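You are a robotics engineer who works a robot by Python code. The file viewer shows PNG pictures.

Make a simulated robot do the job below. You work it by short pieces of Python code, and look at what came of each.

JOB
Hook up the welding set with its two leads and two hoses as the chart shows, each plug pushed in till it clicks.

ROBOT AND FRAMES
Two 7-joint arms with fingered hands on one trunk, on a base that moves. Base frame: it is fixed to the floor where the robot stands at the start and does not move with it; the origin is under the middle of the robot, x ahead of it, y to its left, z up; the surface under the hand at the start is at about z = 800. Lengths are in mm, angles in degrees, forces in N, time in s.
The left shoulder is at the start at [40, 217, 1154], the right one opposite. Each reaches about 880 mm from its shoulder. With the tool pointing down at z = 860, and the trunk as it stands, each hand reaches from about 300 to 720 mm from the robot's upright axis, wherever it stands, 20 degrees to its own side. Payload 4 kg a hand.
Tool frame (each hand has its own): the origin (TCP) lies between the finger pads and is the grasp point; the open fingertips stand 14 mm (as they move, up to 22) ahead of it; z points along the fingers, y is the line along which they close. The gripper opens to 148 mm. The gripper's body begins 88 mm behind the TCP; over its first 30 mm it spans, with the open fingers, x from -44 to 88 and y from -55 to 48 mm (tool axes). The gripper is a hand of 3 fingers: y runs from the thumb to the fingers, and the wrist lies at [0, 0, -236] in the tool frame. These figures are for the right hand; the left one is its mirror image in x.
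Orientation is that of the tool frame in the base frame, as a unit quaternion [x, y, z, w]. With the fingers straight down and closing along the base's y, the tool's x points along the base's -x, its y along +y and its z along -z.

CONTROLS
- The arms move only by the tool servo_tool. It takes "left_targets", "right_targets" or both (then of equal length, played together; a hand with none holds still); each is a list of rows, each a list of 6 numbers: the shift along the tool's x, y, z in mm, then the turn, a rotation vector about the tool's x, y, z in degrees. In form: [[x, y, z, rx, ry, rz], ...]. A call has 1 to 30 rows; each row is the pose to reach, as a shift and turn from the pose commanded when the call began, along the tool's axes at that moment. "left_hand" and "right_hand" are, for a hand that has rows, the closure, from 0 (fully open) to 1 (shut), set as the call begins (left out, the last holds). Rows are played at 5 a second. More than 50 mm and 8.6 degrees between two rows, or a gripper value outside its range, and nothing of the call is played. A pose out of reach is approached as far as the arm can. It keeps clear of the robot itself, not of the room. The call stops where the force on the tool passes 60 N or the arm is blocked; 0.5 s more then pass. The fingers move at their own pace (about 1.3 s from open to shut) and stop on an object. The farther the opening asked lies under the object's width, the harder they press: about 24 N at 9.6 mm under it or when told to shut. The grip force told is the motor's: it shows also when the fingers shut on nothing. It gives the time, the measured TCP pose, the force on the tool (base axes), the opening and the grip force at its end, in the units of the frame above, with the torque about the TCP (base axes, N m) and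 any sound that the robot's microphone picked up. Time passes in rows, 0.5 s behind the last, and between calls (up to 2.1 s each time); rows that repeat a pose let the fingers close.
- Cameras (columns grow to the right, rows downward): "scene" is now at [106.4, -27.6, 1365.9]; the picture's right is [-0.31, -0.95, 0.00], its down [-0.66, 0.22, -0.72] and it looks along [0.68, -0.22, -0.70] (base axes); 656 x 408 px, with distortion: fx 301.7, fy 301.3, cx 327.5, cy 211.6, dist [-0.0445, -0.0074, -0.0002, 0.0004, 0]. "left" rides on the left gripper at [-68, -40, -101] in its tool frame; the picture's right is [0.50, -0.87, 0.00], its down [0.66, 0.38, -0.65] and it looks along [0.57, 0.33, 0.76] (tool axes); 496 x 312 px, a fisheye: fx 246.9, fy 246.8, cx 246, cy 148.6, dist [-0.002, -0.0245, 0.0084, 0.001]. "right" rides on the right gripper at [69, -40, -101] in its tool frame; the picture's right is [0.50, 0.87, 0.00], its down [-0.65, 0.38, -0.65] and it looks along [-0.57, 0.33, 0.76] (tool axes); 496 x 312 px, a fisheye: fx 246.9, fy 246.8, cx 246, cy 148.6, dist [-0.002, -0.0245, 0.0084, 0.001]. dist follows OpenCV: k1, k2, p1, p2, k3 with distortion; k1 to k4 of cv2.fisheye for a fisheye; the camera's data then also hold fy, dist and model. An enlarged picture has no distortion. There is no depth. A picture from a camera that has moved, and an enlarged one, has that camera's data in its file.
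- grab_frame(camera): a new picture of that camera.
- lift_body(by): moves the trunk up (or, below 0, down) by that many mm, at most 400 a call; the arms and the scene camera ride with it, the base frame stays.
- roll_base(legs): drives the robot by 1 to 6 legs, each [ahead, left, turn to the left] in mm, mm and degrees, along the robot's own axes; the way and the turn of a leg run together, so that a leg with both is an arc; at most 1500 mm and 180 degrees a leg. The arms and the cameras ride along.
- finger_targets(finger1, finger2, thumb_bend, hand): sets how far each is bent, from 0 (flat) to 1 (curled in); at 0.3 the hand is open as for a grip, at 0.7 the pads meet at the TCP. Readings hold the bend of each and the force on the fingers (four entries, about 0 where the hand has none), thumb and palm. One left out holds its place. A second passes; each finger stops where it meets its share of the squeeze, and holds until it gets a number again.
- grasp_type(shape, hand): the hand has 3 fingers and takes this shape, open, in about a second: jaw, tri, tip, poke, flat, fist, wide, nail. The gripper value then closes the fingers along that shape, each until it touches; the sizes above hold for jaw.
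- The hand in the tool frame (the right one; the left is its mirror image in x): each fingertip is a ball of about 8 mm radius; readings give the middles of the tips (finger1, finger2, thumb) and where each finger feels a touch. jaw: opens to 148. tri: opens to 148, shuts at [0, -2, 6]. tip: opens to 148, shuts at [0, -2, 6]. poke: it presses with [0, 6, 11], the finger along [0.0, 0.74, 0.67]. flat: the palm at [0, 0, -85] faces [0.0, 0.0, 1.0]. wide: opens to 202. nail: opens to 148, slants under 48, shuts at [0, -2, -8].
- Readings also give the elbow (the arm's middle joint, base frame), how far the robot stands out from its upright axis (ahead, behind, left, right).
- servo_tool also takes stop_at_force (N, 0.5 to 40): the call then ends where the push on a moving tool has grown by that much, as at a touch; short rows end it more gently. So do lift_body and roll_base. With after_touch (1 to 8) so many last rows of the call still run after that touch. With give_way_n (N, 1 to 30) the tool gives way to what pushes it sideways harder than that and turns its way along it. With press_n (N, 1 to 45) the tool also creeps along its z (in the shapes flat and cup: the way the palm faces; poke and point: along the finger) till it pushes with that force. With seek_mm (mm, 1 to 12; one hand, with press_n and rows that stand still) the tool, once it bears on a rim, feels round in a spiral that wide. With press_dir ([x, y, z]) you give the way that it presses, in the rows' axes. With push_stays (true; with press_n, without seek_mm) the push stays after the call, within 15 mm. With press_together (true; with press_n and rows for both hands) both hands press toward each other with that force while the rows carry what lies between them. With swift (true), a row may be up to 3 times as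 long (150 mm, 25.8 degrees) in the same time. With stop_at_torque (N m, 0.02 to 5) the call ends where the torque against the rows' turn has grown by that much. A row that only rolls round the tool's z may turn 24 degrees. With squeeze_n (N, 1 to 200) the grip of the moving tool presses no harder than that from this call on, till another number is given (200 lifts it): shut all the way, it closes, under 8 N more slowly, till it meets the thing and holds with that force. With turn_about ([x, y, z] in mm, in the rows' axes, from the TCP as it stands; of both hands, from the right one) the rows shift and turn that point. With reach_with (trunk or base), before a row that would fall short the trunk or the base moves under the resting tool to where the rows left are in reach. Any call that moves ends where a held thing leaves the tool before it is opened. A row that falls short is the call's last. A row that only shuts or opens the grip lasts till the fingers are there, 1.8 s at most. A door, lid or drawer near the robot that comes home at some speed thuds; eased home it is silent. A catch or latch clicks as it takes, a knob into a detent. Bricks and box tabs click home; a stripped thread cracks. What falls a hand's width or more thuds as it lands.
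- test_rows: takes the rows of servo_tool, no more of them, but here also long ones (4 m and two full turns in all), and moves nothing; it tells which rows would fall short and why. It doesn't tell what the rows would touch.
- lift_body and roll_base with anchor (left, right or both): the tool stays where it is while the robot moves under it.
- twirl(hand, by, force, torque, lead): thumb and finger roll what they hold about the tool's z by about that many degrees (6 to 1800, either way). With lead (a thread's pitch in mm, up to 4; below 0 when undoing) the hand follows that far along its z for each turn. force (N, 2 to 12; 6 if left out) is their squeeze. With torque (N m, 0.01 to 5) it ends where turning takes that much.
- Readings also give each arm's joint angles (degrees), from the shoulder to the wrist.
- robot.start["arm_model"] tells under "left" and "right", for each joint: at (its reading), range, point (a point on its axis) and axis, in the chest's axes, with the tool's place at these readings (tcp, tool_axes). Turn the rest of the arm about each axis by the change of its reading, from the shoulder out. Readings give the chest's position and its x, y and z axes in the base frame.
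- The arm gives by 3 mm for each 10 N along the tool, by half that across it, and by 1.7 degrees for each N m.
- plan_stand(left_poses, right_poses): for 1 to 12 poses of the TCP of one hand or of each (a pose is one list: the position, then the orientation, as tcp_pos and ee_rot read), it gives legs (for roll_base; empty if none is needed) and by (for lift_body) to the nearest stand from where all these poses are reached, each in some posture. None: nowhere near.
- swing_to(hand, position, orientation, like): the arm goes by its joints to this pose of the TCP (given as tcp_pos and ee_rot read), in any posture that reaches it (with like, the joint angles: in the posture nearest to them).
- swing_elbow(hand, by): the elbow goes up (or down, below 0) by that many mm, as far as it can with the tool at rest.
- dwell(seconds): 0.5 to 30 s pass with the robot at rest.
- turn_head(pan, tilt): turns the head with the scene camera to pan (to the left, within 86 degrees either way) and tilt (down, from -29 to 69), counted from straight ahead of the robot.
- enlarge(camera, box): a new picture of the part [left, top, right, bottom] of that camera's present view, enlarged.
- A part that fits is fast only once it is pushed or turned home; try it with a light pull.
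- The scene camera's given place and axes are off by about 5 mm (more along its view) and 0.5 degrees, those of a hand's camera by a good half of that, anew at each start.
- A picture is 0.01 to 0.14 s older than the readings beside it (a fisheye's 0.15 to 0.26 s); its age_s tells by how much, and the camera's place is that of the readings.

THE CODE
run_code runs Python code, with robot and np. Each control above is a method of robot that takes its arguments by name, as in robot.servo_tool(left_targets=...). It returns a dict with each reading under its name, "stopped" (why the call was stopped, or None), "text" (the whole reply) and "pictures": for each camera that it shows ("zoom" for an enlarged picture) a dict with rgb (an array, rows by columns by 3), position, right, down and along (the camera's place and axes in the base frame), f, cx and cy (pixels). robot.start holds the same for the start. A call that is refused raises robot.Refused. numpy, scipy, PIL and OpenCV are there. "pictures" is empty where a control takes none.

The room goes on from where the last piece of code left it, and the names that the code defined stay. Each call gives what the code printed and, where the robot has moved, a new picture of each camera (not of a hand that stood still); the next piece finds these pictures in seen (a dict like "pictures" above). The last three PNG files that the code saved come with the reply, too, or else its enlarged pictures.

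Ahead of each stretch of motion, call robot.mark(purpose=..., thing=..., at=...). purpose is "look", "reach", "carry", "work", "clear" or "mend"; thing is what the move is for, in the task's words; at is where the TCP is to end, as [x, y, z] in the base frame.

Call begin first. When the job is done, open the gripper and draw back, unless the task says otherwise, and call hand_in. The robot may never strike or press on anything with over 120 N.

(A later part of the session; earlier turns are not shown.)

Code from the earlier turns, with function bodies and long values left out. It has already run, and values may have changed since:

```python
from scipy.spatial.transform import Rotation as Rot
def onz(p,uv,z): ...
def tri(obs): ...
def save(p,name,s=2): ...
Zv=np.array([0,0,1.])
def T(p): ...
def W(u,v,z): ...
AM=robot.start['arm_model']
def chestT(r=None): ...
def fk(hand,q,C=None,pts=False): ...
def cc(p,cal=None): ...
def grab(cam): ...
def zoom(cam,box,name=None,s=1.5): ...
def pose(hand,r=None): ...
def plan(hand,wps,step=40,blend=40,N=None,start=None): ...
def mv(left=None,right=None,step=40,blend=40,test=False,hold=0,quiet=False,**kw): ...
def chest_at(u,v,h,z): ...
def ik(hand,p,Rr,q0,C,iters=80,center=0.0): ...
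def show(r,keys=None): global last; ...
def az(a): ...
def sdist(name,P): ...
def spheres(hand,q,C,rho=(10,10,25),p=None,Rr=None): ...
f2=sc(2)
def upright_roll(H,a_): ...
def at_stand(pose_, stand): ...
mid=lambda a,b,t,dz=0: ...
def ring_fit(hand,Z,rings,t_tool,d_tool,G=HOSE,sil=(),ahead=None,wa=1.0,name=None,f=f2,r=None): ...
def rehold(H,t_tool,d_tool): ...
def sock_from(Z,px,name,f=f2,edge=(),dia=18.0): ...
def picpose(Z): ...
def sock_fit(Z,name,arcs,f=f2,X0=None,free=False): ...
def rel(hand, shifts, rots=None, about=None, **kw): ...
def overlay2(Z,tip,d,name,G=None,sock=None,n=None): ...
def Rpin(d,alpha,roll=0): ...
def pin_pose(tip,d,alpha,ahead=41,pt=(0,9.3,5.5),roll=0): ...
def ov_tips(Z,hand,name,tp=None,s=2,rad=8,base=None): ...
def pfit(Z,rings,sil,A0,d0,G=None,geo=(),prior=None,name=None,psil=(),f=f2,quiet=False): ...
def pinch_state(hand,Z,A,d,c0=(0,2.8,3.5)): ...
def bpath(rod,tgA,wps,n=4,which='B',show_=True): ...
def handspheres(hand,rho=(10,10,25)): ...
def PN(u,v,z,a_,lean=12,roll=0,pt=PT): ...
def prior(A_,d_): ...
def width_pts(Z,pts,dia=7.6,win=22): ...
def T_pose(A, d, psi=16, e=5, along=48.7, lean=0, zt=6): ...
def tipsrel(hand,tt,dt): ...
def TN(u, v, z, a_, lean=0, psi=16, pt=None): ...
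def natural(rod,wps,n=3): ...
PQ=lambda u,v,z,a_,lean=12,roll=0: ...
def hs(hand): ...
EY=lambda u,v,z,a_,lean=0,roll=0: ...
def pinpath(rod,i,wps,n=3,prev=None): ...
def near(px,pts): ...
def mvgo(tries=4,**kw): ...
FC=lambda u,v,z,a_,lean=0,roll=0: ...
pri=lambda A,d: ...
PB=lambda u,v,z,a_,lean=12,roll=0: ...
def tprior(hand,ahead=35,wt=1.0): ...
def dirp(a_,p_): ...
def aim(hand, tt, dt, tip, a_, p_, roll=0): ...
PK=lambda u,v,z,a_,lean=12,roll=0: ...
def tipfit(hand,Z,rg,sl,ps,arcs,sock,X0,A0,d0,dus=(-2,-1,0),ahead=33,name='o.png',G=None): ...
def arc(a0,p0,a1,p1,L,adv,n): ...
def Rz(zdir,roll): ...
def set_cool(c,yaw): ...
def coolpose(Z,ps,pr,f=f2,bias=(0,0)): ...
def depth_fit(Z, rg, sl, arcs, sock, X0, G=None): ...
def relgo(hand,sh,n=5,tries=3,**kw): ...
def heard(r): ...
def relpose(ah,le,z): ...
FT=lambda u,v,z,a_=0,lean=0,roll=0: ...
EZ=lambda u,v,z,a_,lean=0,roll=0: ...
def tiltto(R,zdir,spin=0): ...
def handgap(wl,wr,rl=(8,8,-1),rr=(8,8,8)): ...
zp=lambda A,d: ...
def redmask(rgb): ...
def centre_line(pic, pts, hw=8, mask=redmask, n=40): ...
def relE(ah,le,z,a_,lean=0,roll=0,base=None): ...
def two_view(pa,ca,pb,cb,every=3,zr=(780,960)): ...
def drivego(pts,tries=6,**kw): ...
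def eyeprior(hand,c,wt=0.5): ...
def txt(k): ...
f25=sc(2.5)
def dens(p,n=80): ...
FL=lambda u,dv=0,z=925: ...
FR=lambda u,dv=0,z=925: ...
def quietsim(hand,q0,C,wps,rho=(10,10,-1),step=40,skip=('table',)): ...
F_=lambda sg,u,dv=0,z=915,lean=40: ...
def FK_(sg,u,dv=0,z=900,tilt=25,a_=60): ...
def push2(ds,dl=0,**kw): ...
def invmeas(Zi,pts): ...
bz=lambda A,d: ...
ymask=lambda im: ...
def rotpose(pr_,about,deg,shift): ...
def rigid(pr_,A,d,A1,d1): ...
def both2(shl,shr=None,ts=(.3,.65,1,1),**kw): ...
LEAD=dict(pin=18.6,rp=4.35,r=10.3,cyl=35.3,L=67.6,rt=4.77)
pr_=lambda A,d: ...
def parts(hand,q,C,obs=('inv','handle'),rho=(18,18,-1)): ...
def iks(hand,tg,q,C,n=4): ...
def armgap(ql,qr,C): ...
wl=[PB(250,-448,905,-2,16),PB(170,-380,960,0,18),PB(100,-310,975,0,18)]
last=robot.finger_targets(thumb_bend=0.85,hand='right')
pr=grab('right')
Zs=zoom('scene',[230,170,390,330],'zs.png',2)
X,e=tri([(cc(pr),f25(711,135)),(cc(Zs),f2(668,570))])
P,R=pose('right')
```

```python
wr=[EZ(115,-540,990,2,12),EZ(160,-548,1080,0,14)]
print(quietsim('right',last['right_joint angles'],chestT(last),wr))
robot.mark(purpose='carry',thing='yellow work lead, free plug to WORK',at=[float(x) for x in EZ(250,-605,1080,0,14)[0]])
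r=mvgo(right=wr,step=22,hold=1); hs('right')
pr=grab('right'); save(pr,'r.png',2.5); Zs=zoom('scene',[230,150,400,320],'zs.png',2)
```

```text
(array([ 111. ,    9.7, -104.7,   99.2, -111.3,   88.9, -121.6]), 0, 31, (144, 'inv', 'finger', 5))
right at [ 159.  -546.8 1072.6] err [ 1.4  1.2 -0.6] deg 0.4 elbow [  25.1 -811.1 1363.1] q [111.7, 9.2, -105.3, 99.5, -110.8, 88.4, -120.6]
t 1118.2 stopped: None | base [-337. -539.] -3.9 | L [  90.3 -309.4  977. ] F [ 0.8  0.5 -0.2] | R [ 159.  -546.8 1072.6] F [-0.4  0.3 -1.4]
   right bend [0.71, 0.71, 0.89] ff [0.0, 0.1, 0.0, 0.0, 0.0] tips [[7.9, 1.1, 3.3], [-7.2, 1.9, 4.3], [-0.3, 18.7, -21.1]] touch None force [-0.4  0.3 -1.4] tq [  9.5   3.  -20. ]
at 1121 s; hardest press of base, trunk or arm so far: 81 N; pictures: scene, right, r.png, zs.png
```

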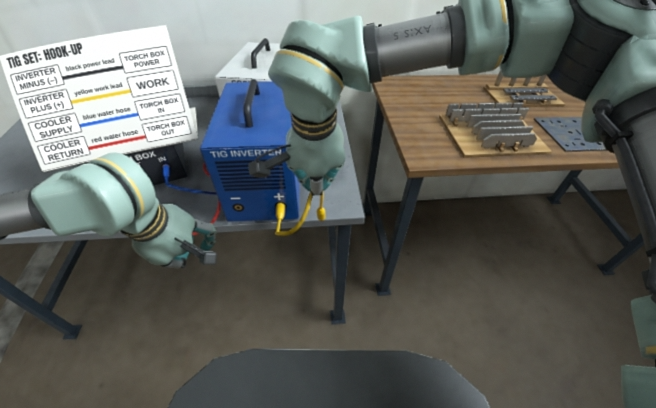

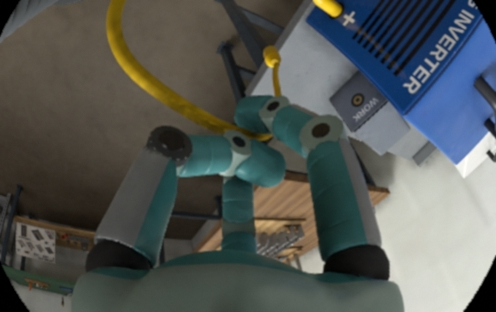

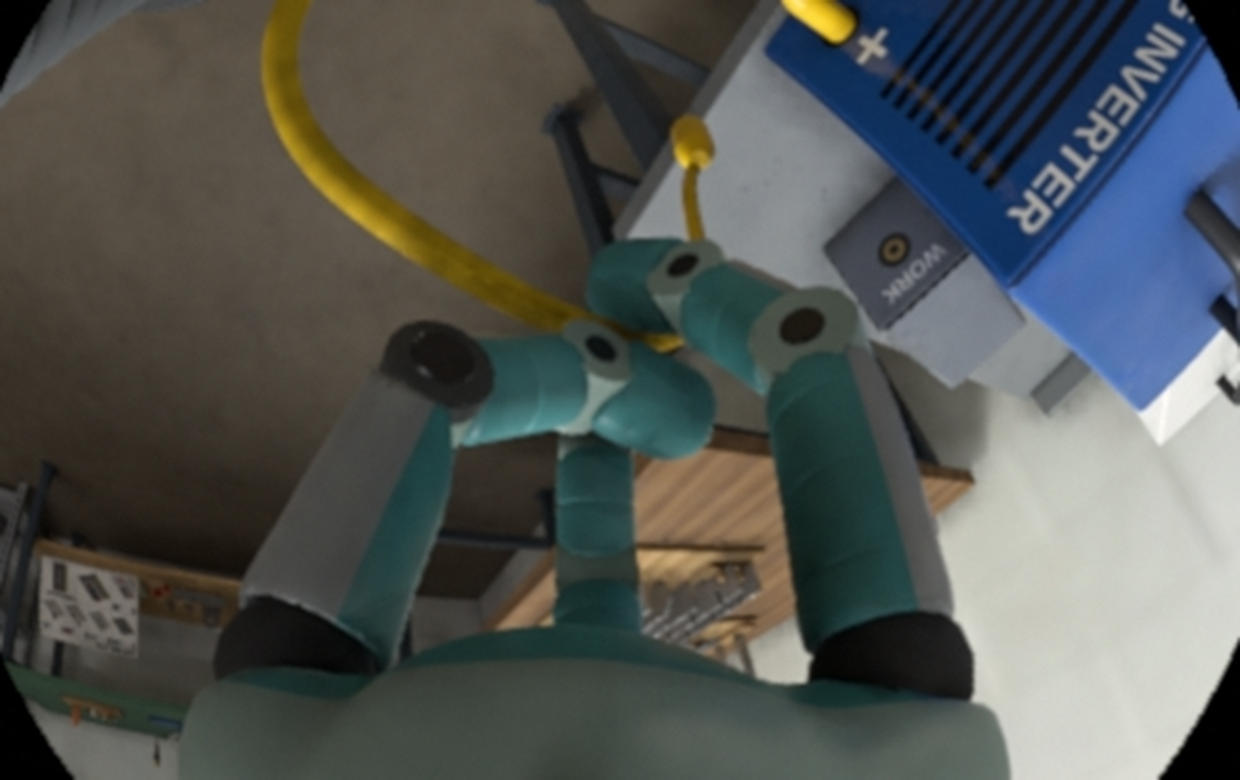

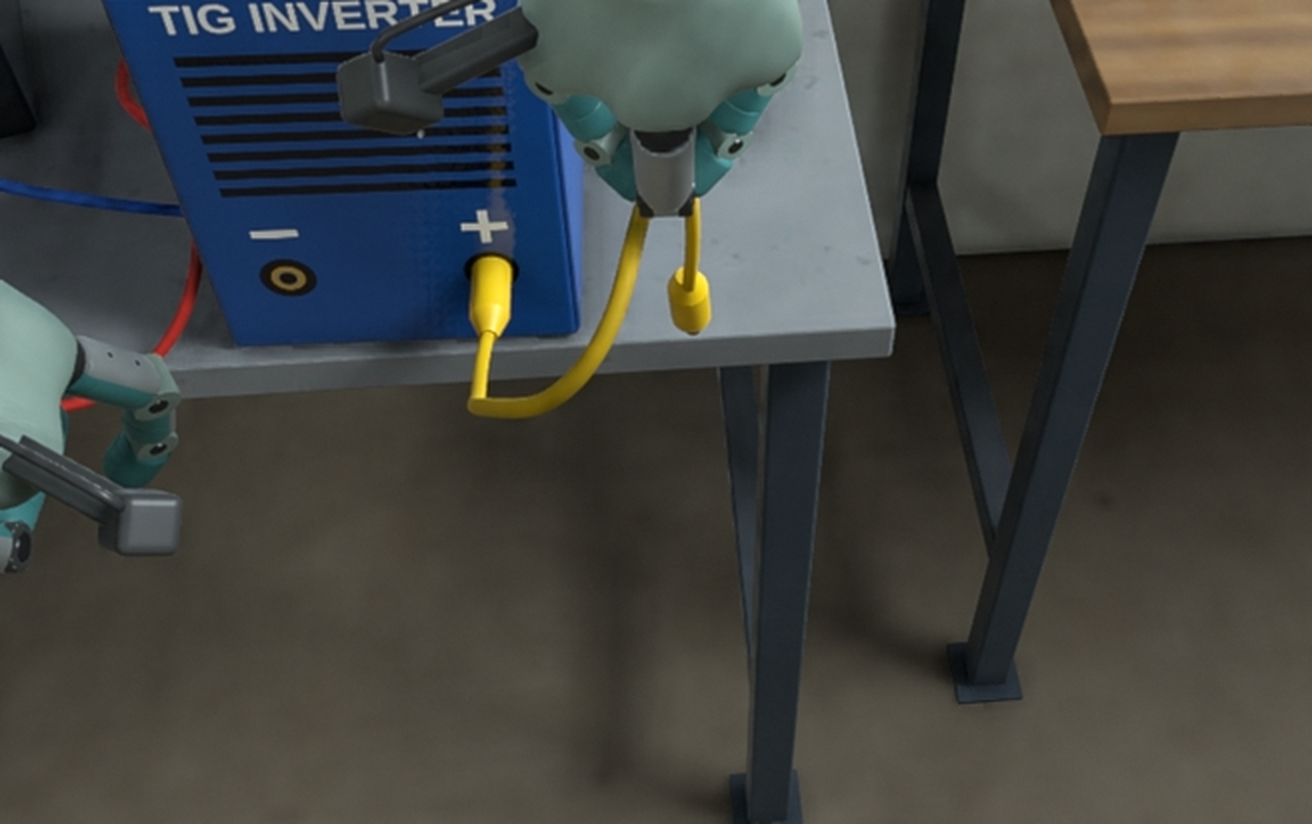

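```python
X,e=tri([(cc(pr),f25(692,140)),(cc(Zs),f2(690,298))]); print('barrel',T(X),e)
X,e=tri([(cc(pr),f25(694,166)),(cc(Zs),f2(688,283))]); print('tail',T(X),e)
for z in (820,840,860): print(T(onz(cc(Zs),f2(694,330),z)))
```

```text
barrel [ 269.8 -555.9  877.3] [2.4, 2.4]
tail [ 259.4 -557.4  905. ] [1.6, 1.6]
[ 299.5 -560.   820. ]
[ 282.3 -559.6  840. ]
[ 265.1 -559.2  860. ]
at 1121 s; hardest press of base, trunk or arm so far: 81 N; pictures: none, as the robot has not moved
```

```python
r=drivego([(-240,-615,0)]); hs('right')
pr=grab('right'); save(pr,'r.png',2.5); Zs=zoom('scene',[220,130,390,300],'zs.png',2)
```

```text
t 1125.9 stopped: None | base [-244. -618.] 0.3 | L [ 169.9 -357.8  978.3] F [ 0.5 -0.4 -0.3] | R [ 252.1 -589.2 1072.5] F [-0.3  1.  -0.6]
   right bend [0.71, 0.71, 0.88] ff [0.0, 0.1, 0.0, 0.0, 0.0] tips [[8.2, 3.0, 4.4], [-7.2, 1.9, 4.3], [0.7, 18.0, -22.6]] touch None force [-0.3  1.  -0.6] tq [  1.   63.2 -10. ]
at 1128 s; hardest press of base, trunk or arm so far: 81 N; pictures: scene, right, left, r.png, zs.png
```

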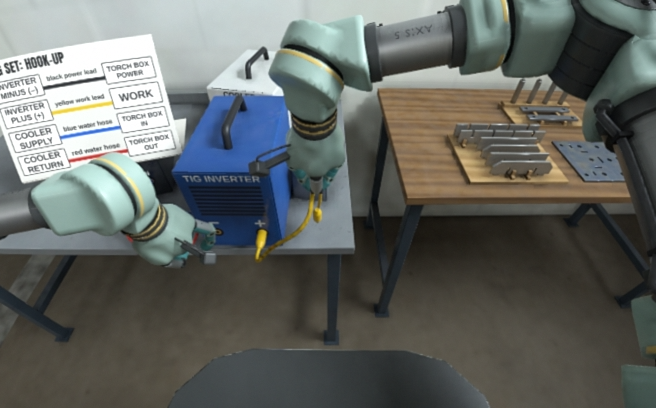

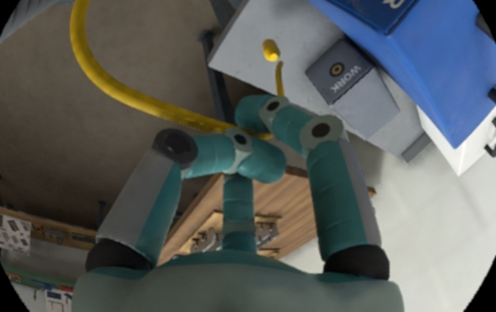

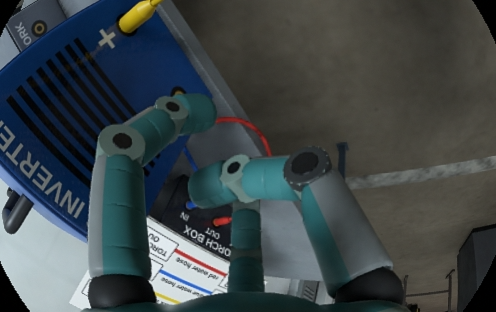

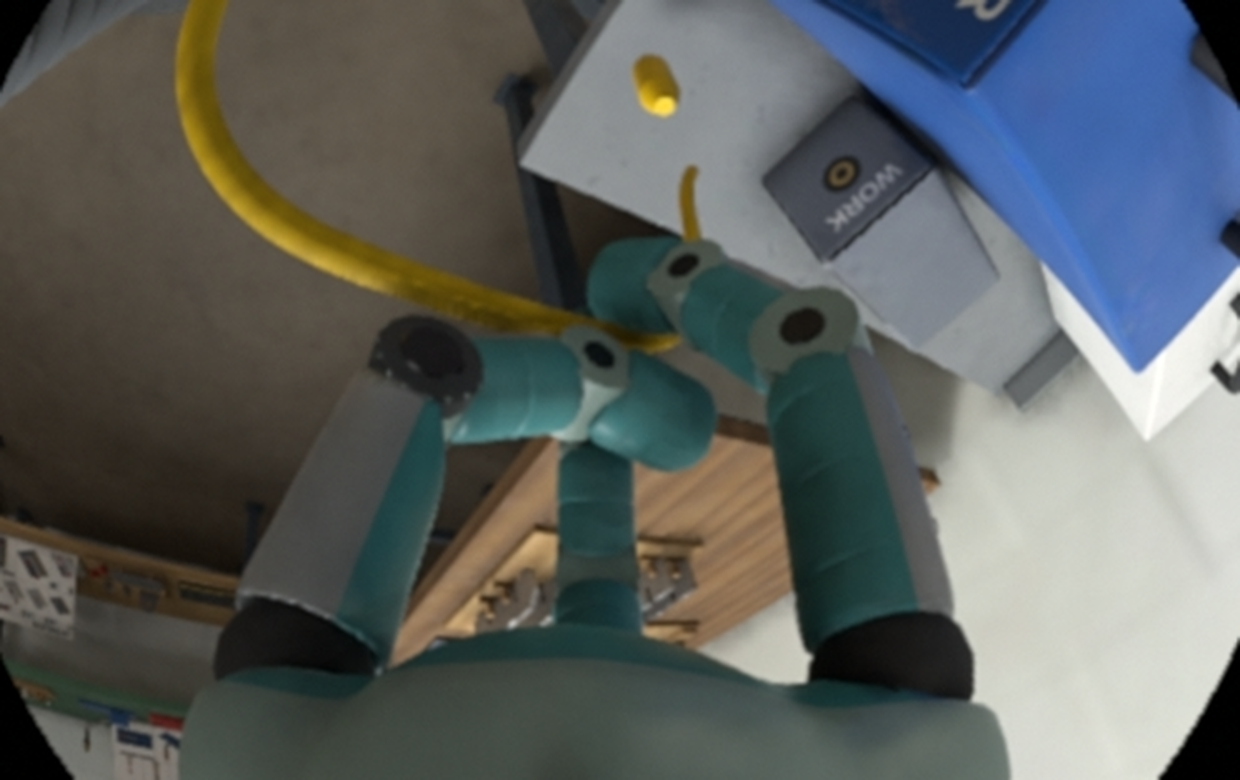

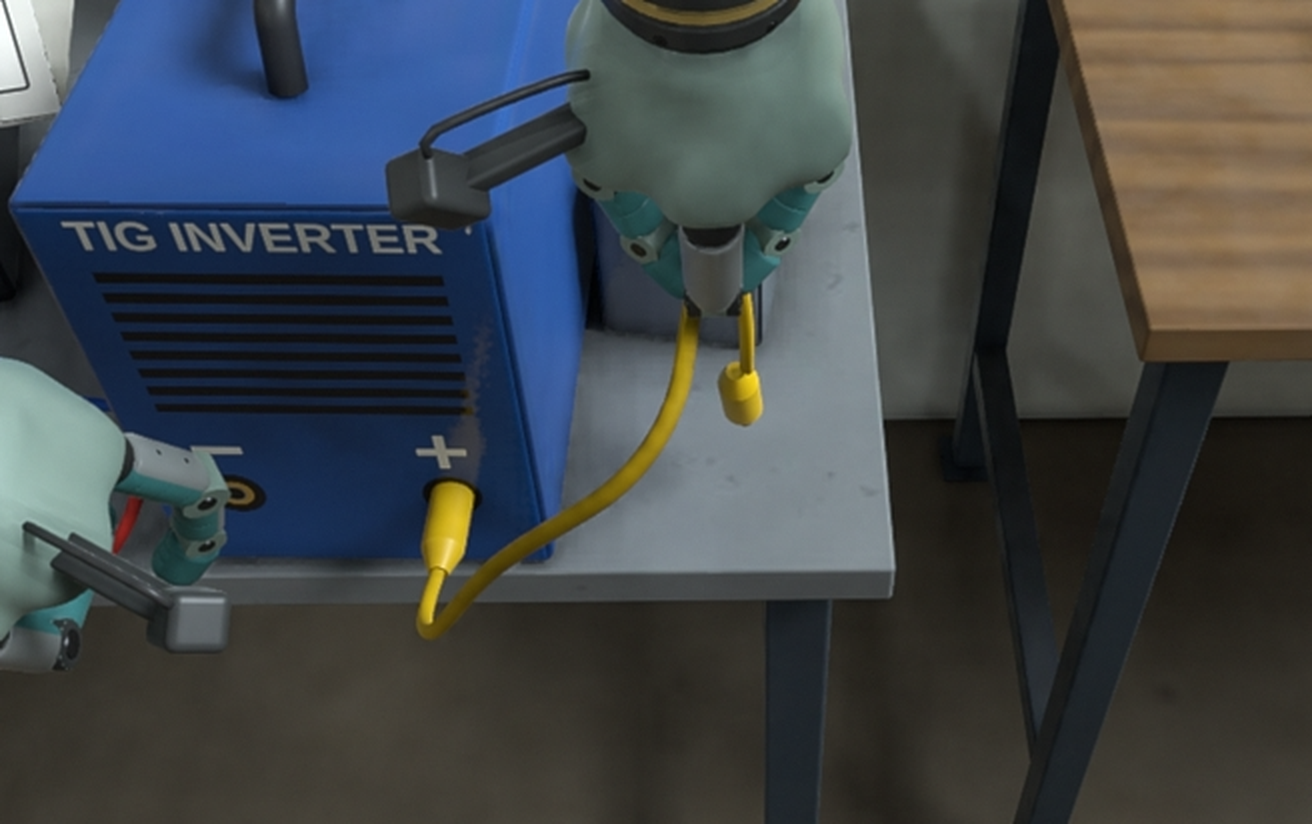

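```python
pr=grab('right'); save(pr,'r.png',2.5); Zs=zoom('scene',[220,130,390,300],'zs.png',2)
```

```text
at 1133 s; hardest press of base, trunk or arm so far: 81 N; pictures: r.png, zs.png
```

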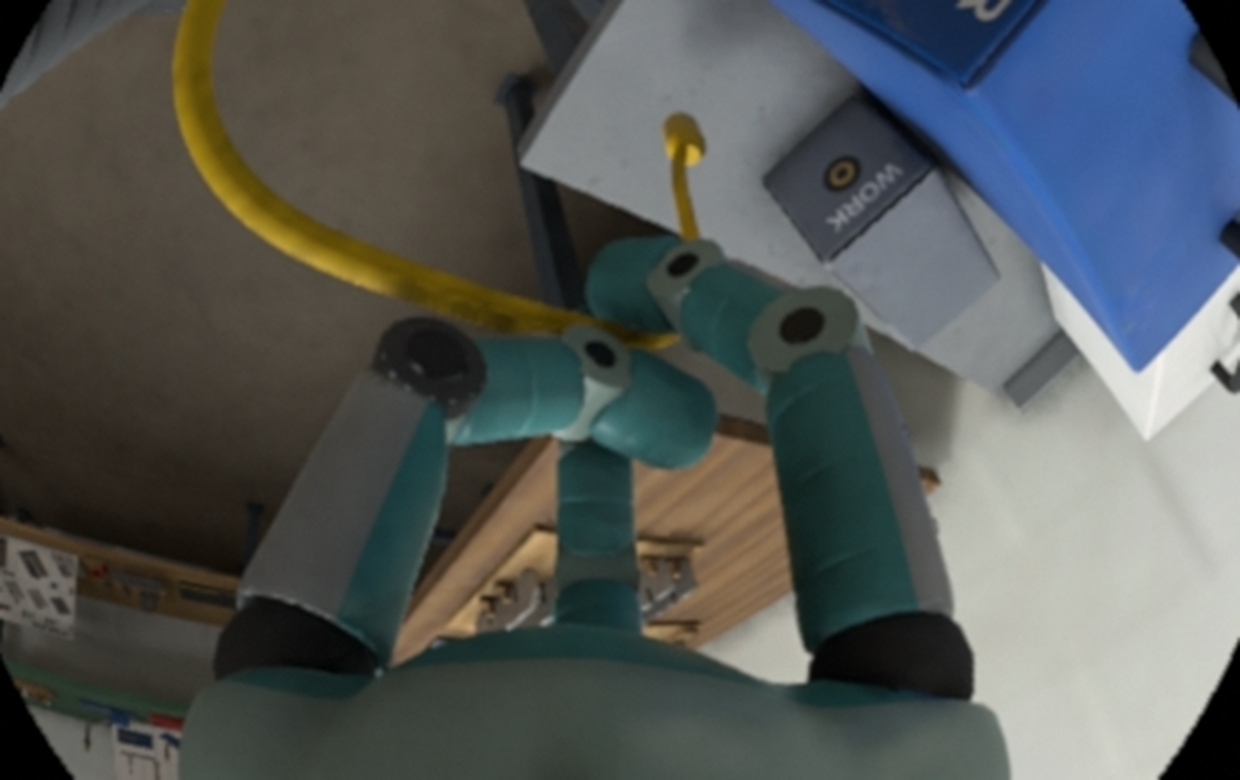

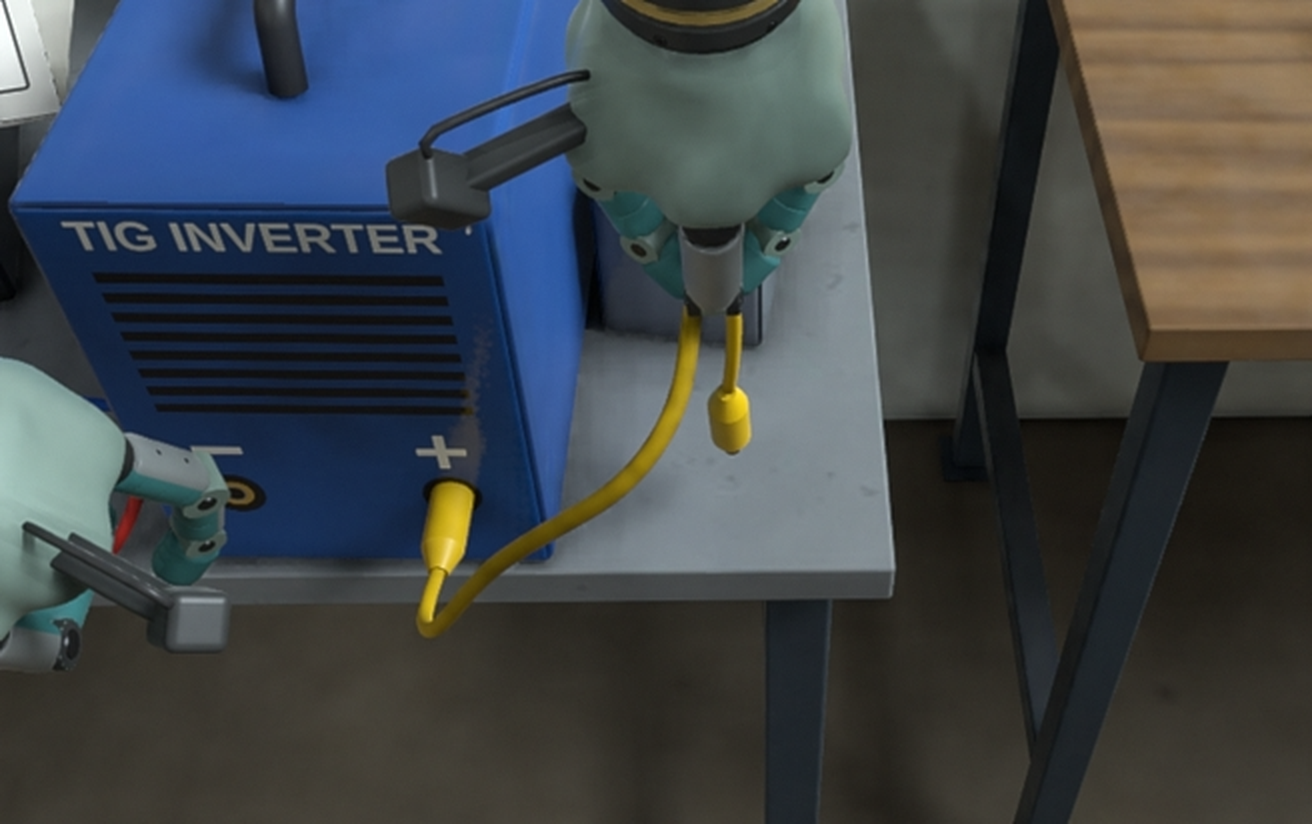

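```python
wr=[EZ(256,-590,1035,-2,14),EZ(225,-588,975,-3,14),EZ(175,-585,900,-3,14),EZ(140,-583,845,-3,14)]
print(quietsim('right',last['right_joint angles'],chestT(last),wr),[handgap(pose('left'),w) for w in wr])
robot.mark(purpose='carry',thing='yellow work lead, free plug onto the bench before WORK',at=[float(x) for x in wr[-1][0]])
r=mvgo(right=wr,step=16,hold=1); hs('right')
pr=grab('right'); save(pr,'r.png',2.5); Zs=zoom('scene',[220,150,390,320],'zs.png',2)
```

```text
(array([  87.1,    1.1, -120.8,  112.5, -142.7,   83.3,  -79.6]), 0, 21, (68, 'inv', 'finger', 1)) [(100, 'cam', 'cam'), (65, 'cam', 'cam'), (78, 'cam', 'cam'), (98, 'cam', 'wrist')]
right at [ 147.3 -582.8  852.2] err [ 9.7  0.1 14. ] deg 0.1 elbow [ 165.5 -817.2 1214.2] q [89.2, 1.5, -119.2, 112.8, -140.5, 84.0, -81.2]
  ( stopped in row 18 (right hand): the held thing left the tool )
right at [ 139.5 -582.6  840.2] err [1.9 0.2 2. ] deg 0.1 elbow [ 164.3 -813.8 1203.6] q [87.6, 0.6, -120.5, 113.0, -142.6, 84.1, -79.3]
t 1138.9 stopped: None | base [-244. -618.] 0.3 | L [ 170.9 -358.   978.9] F [ 0.3 -0.5 -0.1] | R [ 139.5 -582.6  840.2] F [ 0.3 -0.6 -0.1]
   right bend [0.71, 0.71, 0.9] ff [0.0, 0.0, 0.0, 0.1, 0.1] tips [[7.6, 1.2, 4.4], [-6.0, 1.6, 3.7], [0.4, 18.0, -20.7]] touch None force [ 0.3 -0.6 -0.1] tq [ -4.  -53.7  20. ]
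at 1139 s; hardest press of base, trunk or arm so far: 81 N; pictures: scene, right, r.png, zs.png
```

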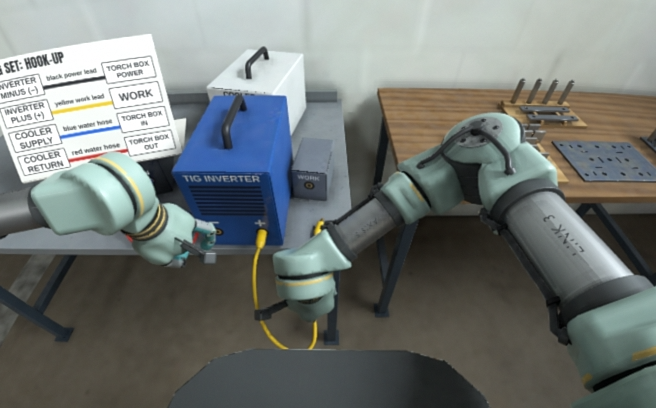

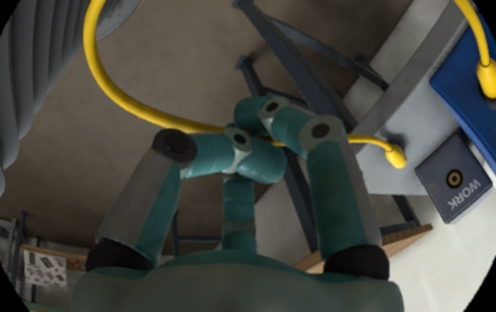

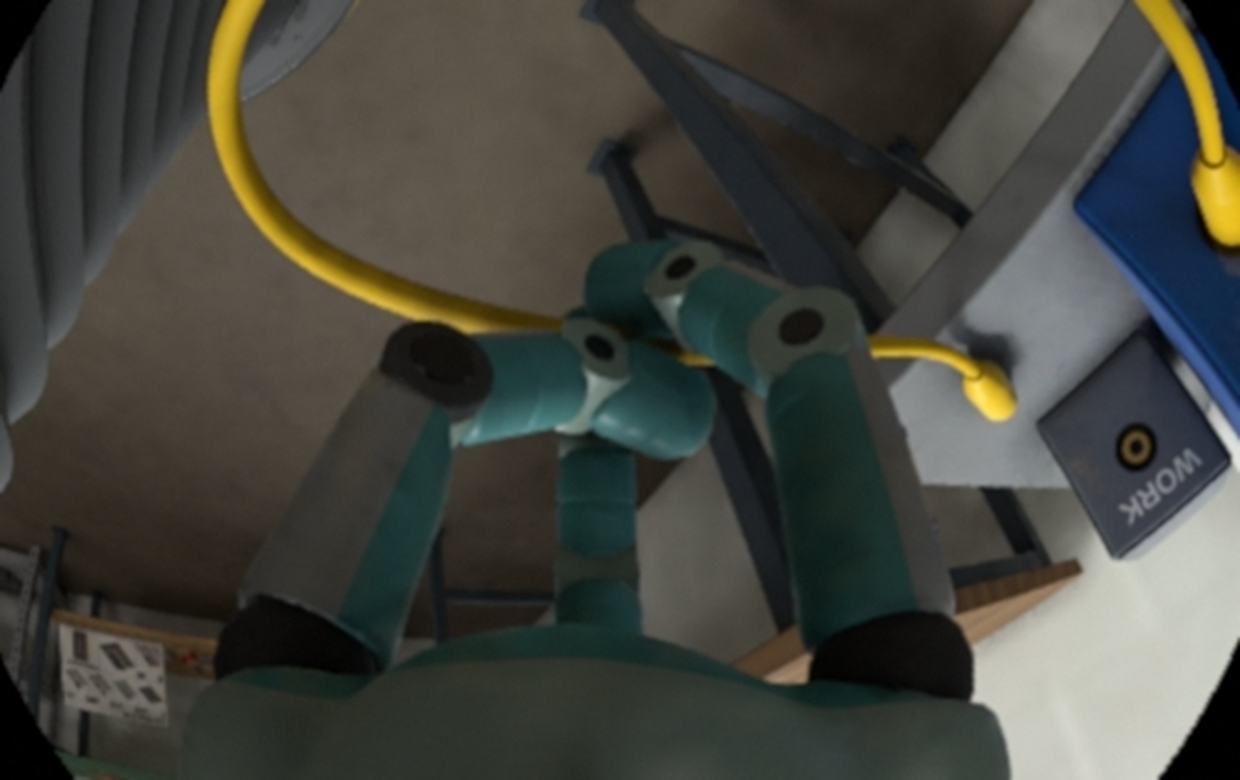

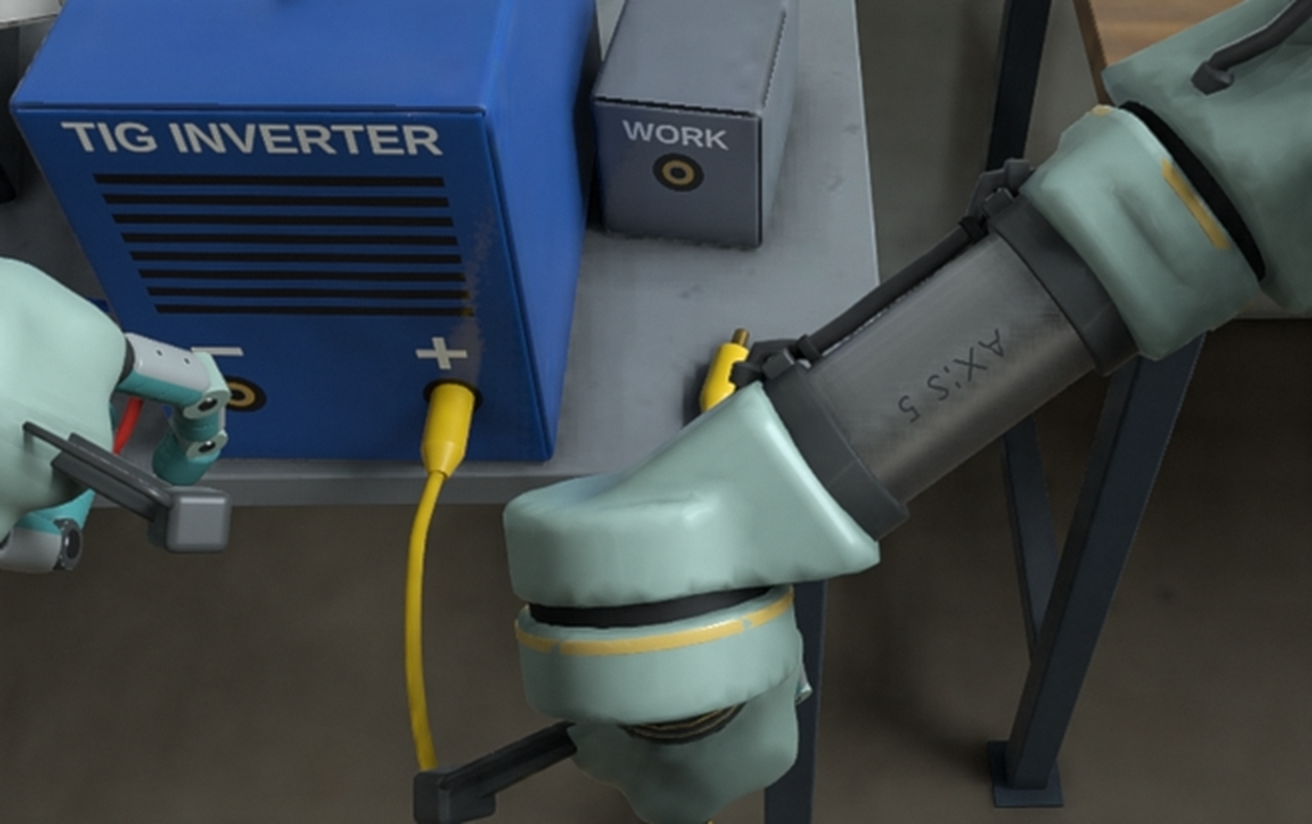

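```python
Zr=zoom('right',[345,115,425,185],'zr.png',2); Zs=zoom('scene',[300,205,345,245],'zs.png',2)
```

```text
at 1139 s; hardest press of base, trunk or arm so far: 81 N; pictures: zr.png, zs.png
```

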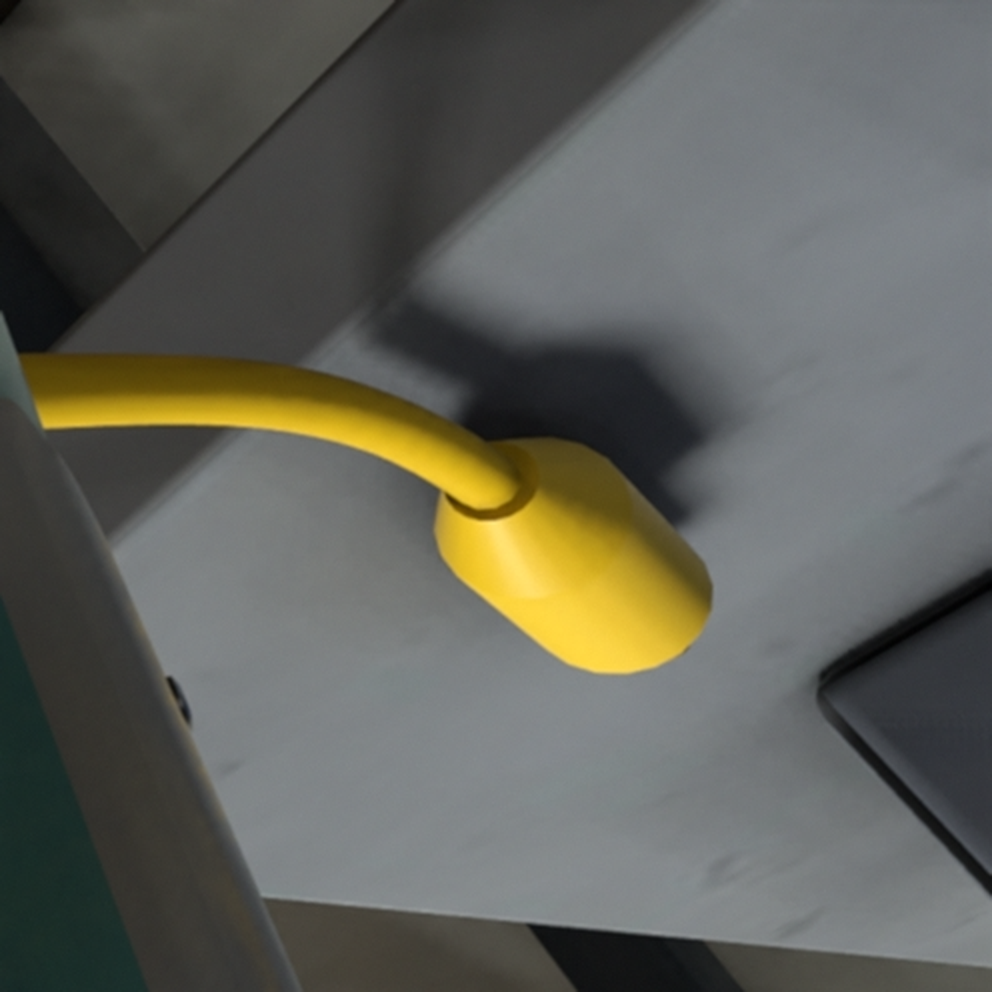

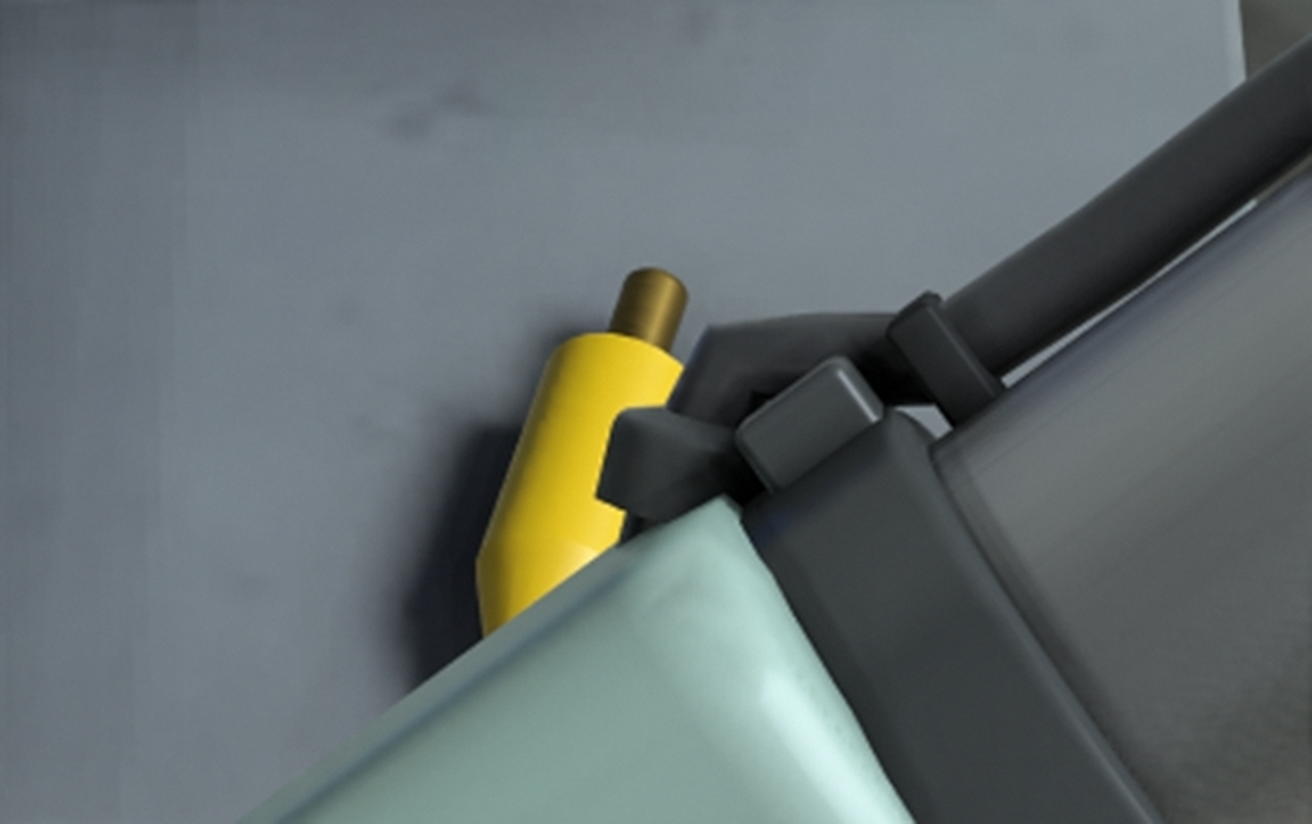

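```python
bz2=lambda A,d:[0.3*(min((A-d*54)[2],(A-d*18.6)[2])-811.8)]
A1,d1,g=pfit(Zr,{'tail':[(447,500),(470,517),(505,517),(532,497),(537,470),(520,448)],'face':[(570,663),(620,674),(670,660),(705,625),(712,590)],'cone':[(435,530),(455,572),(530,598),(600,567),(560,437),(610,460)]},[(490,603),(540,640),(650,505),(690,555)],W(400,-605,820),az(-15),G=LEAD,prior=bz2,name='o.png')
print(T(A1-d1*54))
A1s,d1s,g=pfit(Zs,{'tip':[(627,277),(650,267),(675,275),(688,297)],'face':[(555,350),(585,334),(630,336),(678,363)],'cone':[(476,568),(520,545),(570,538),(605,550)]},[(535,400),(490,525)],A1,d1,G=LEAD,prior=bz2,psil=[(615,315),(677,335)])
X,e=tri([(cc(Zr),f2(650,612)),(cc(Zs),f2(618,378))]); print('face',T(X),e); X2,e=tri([(cc(Zr),f2(526,520)),(cc(Zs),f2(548,588))]); print('cone',T(X2),e)
```

```text
pfit rms 0.82 tip [ 396.3 -594.5  813.1] az -13.3 pitch 0.1 {}
[ 343.7 -582.   813. ]
pfit rms 0.38 tip [ 400.1 -593.6  811.3] az -12.0 pitch -2.3 {}
face [ 379.9 -588.9  816.8] [0.3, 0.3]
cone [ 347.1 -582.3  813.1] [1.2, 1.2]
at 1139 s; hardest press of base, trunk or arm so far: 81 N; pictures: o.png
```

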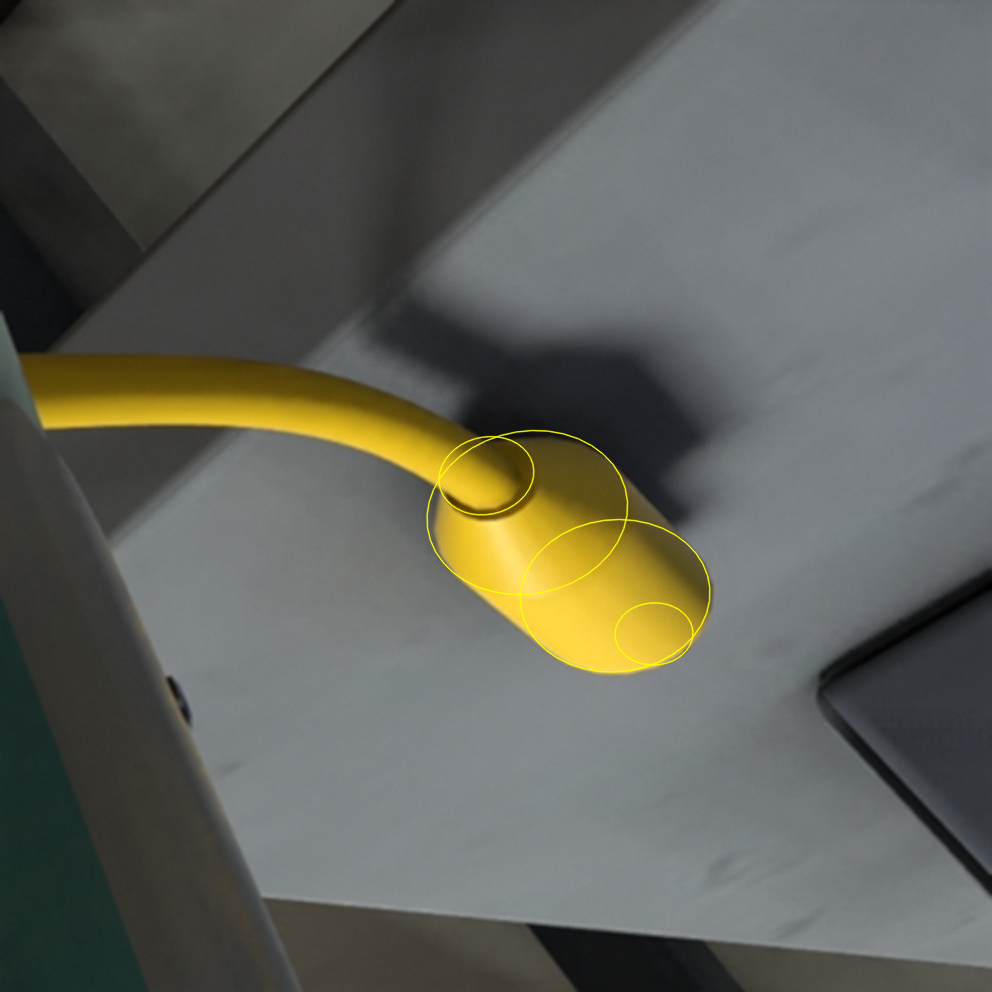

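```python
def simboth(wl,wr,ql=None,qr=None,C=None,step=30,every=1,obs=('inv','handle')):
    C=chestT(last) if C is None else C; ql=np.array(last['left_joint angles'] if ql is None else ql,float); qr=np.array(last['right_joint angles'] if qr is None else qr,float)
    st={h:(lambda M:(M[:3,3],Rot.from_matrix(M[:3,:3])))(fk(h,q,C)) for h,q in (('left',ql),('right',qr))}
    D={h:(w if w is not None else [(st[h][0]+Zv*1.,st[h][1])]) for h,w in (('left',wl),('right',wr))}
    N=max(len(plan(h,w,step,start=st[h])[0]) for h,w in D.items()); PL={h:plan(h,w,step,N=N,start=st[h]) for h,w in D.items()}
    for i in range(N):
        ql,el=ik('left',PL['left'][0][i],PL['left'][1][i],ql,C,center=0.1); qr,er=ik('right',PL['right'][0][i],PL['right'][1][i],qr,C,center=0.1)
        mg=[int(np.minimum(q-np.array(AM[h]['range'])[:,0],np.array(AM[h]['range'])[:,1]-q).min()) for h,q in (('left',ql),('right',qr))]
        if i%every==0 or i==N-1: print(i,T(PL['left'][0][i]).round(),T(PL['right'][0][i]).round(),'err',round(el),round(er),'mg',mg,'gap',armgap(ql,qr,C),'L',parts('left',ql,C,obs),'R',parts('right',qr,C,obs))
    return ql,qr
wl=[PB(222,-450,985,-8,22),PB(275,-550,960,-15,25),FT(340,-582,875,-18,25),FT(357,-585,840,-18,25)]
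wr=[EZ(138,-583,845,-3,16,20)]
ql,qr=simboth(wl,wr); ql,qr=simboth([FT(360,-586,809.5,-18,25)],None,ql,qr)
ql,qr=simboth([PB(385,-570,855,-14,24,10),PB(432,-550,861,-12,24,15),PB(452,-552,861,-12,24,15)],[EZ(225,-545,885,-3,16,20)],ql,qr)
```

```text
0 [ 173. -371.  981.] [ 136. -582.  841.] err 0 0 mg [7, 20] gap (79, 'cam', 'fore') L {} R {}
1 [ 186. -396.  983.] [ 136. -582.  841.] err 0 0 mg [8, 19] gap (67, 'cam', 'fore') L {} R {}
2 [ 199. -421.  985.] [ 136. -581.  841.] err 0 0 mg [10, 17] gap (55, 'cam', 'fore') L {} R {}
3 [ 212. -447.  985.] [ 136. -581.  840.] err 0 0 mg [13, 16] gap (46, 'cam', 'fore') L {} R {}
4 [ 225. -472.  981.] [ 136. -581.  840.] err 0 0 mg [16, 15] gap (39, 'cam', 'fore') L {'finger': 62} R {}
5 [ 238. -496.  976.] [ 136. -581.  840.] err 0 0 mg [19, 13] gap (35, 'cam', 'wrist') L {'finger': 48, 'thumb': 57} R {}
6 [ 252. -520.  969.] [ 136. -581.  840.] err 0 0 mg [23, 12] gap (34, 'cam', 'wrist') L {'finger': 34, 'thumb': 51} R {}
7 [ 267. -541.  957.] [ 136. -581.  840.] err 0 0 mg [27, 10] gap (40, 'cam', 'wrist') L {'finger': 20, 'thumb': 53, 'body': 59} R {}
8 [ 283. -555.  939.] [ 136. -581.  839.] err 0 0 mg [32, 8] gap (48, 'cam', 'body') L {'finger': 15, 'thumb': 58, 'body': 50} R {}
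9 [ 299. -564.  917.] [ 136. -581.  839.] err 0 0 mg [38, 7] gap (50, 'cam', 'body') L {'finger': 20, 'thumb': 61, 'body': 42} R {}
10 [ 315. -571.  894.] [ 136. -581.  839.] err 0 0 mg [43, 5] gap (57, 'cam', 'body') L {'finger': 26, 'thumb': 64, 'body': 37, 'wrist': 64} R {}
11 [ 329. -577.  871.] [ 136. -581.  839.] err 0 0 mg [43, 3] gap (69, 'cam', 'body') L {'finger': 31, 'thumb': 64, 'body': 34, 'wrist': 51, 'fore': 56} R {}
12 [ 340. -580.  851.] [ 136. -581.  839.] err 0 0 mg [42, 2] gap (80, 'cam', 'body') L {'finger': 34, 'thumb': 63, 'body': 34, 'wrist': 45, 'fore': 43} R {}
13 [ 345. -581.  841.] [ 136. -581.  839.] err 0 0 mg [41, 1] gap (86, 'cam', 'body') L {'finger': 35, 'thumb': 61, 'body': 33, 'wrist': 42, 'fore': 39} R {}
0 [ 347. -582.  824.] [ 136. -581.  839.] err 0 0 mg [41, 1] gap (80, 'cam', 'finger') L {'finger': 35, 'thumb': 60, 'body': 34, 'wrist': 42, 'fore': 38} R {}
1 [ 348. -582.  810.] [ 136. -581.  840.] err 0 0 mg [40, 1] gap (78, 'cam', 'finger') L {'finger': 36, 'thumb': 60, 'body': 34, 'wrist': 41, 'fore': 38} R {}
0 [ 355. -579.  821.] [ 145. -576.  844.] err 0 0 mg [39, 3] gap (76, 'cam', 'finger') L {'finger': 37, 'thumb': 58, 'body': 35, 'wrist': 43, 'fore': 36} R {}
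1 [ 369. -572.  841.] [ 164. -568.  852.] err 0 0 mg [37, 8] gap (75, 'cam', 'finger') L {'finger': 33, 'thumb': 55, 'body': 37, 'wrist': 47, 'fore': 32} R {}
2 [ 389. -563.  855.] [ 182. -560.  860.] err 0 0 mg [35, 13] gap (78, 'cam', 'finger') L {'finger': 28, 'thumb': 51, 'body': 37, 'wrist': 48, 'fore': 29} R {}
3 [ 412. -555.  862.] [ 201. -552.  869.] err 0 0 mg [32, 17] gap (79, 'fore', 'body') L {'finger': 22, 'thumb': 45, 'body': 35, 'wrist': 49, 'fore': 23} R {}
4 [ 432. -550.  863.] [ 216. -546.  875.] err 0 0 mg [30, 21] gap (75, 'fore', 'body') L {'finger': 18, 'thumb': 41, 'body': 33, 'wrist': 50, 'fore': 16} R {}
5 [ 443. -551.  863.] [ 223. -543.  879.] err 0 0 mg [28, 23] gap (69, 'elbow', 'cam') L {'finger': 19, 'thumb': 42, 'body': 34, 'wrist': 51, 'fore': 14} R {'finger': 69}
at 1139 s; hardest press of base, trunk or arm so far: 81 N; pictures: none, as the robot has not moved
```

```python
wl=[PB(222,-450,985,-8,22),PB(270,-556,962,-15,25),FT(340,-583,875,-18,25),FT(357,-585,840,-18,25)]
wr=[EZ(140,-583,845,-3,12,11)]
robot.mark(purpose='reach',thing='yellow work lead (free plug)',at=[float(x) for x in FT(360,-586,809.5,-18,25)[0]])
r=mvgo(left=wl,right=wr,step=28,blend=30,hold=1); hs('left'); hs('right')
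Z=zoom('left',[150,50,320,190],'z.png',2)
```

```text
left at [ 170.6 -358.5  979. ] err [-174.5  222.6  138.2] deg 23.1 elbow [  -0.  -102.7 1192.8] q [78.1, 59.5, -82.0, 137.7, 101.3, -109.5, 116.3]
right at [ 139.5 -582.6  840.1] err [ 2.  -1.   1.7] deg 11.4 elbow [ 164.3 -813.8 1203.6] q [87.6, 0.6, -120.5, 112.9, -142.5, 84.1, -79.3]
  ( stopped in row 2 (right hand): the held thing left the tool; )
left at [ 295.3 -537.2  868. ] err [-49.8  44.   27.2] deg 8.5 elbow [  98.1 -257.1 1087.2] q [63.8, 27.1, -82.6, 105.9, 72.4, -98.7, 98.6]
right at [ 134.5 -579.1  837.5] err [-3.   2.5 -0.9] deg 1.6 elbow [ 162.4 -858.5 1187.2] q [84.6, 8.0, -118.4, 116.9, -147.6, 77.1, -76.6]
t 1143.7 stopped: stopped in row 13 (left hand): the force on the tool passed its limit at 74 N (the readings are from after the stop); the commanded pose is now the measured one | base [-247. -615.] 0.5 | L [ 295.3 -537.2  868. ] F [-6.7  0.4  1. ] | R [ 134.5 -579.1  837.5] F [-1.3  0.3 -0.2]
   left bend [0.6, 0.59, 0.94] ff [0.1, 7.0, 0.1, 0.1, 0.1] tips [[-22.9, 13.1, 6.1], [35.5, -3.6, 5.3], [0.0, 23.1, -24.2]] touch [None, [49.7, 14.9, -8.4], None] force [-6.7  0.4  1. ] tq [   1.5 -104.4  320. ]
   right bend [0.71, 0.71, 0.85] ff [0.0, 0.1, 0.0, 0.1, 0.1] tips [[7.6, 1.2, 4.4], [-6.0, 1.6, 3.7], [-0.8, 16.7, -22.0]] touch None force [-1.3  0.3 -0.2] tq [ -0.5 -31.6   0. ]
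at 1144 s; hardest force stop 74 N; hardest press of base, trunk or arm so far: 81 N; pictures: scene, right, left, z.png
```

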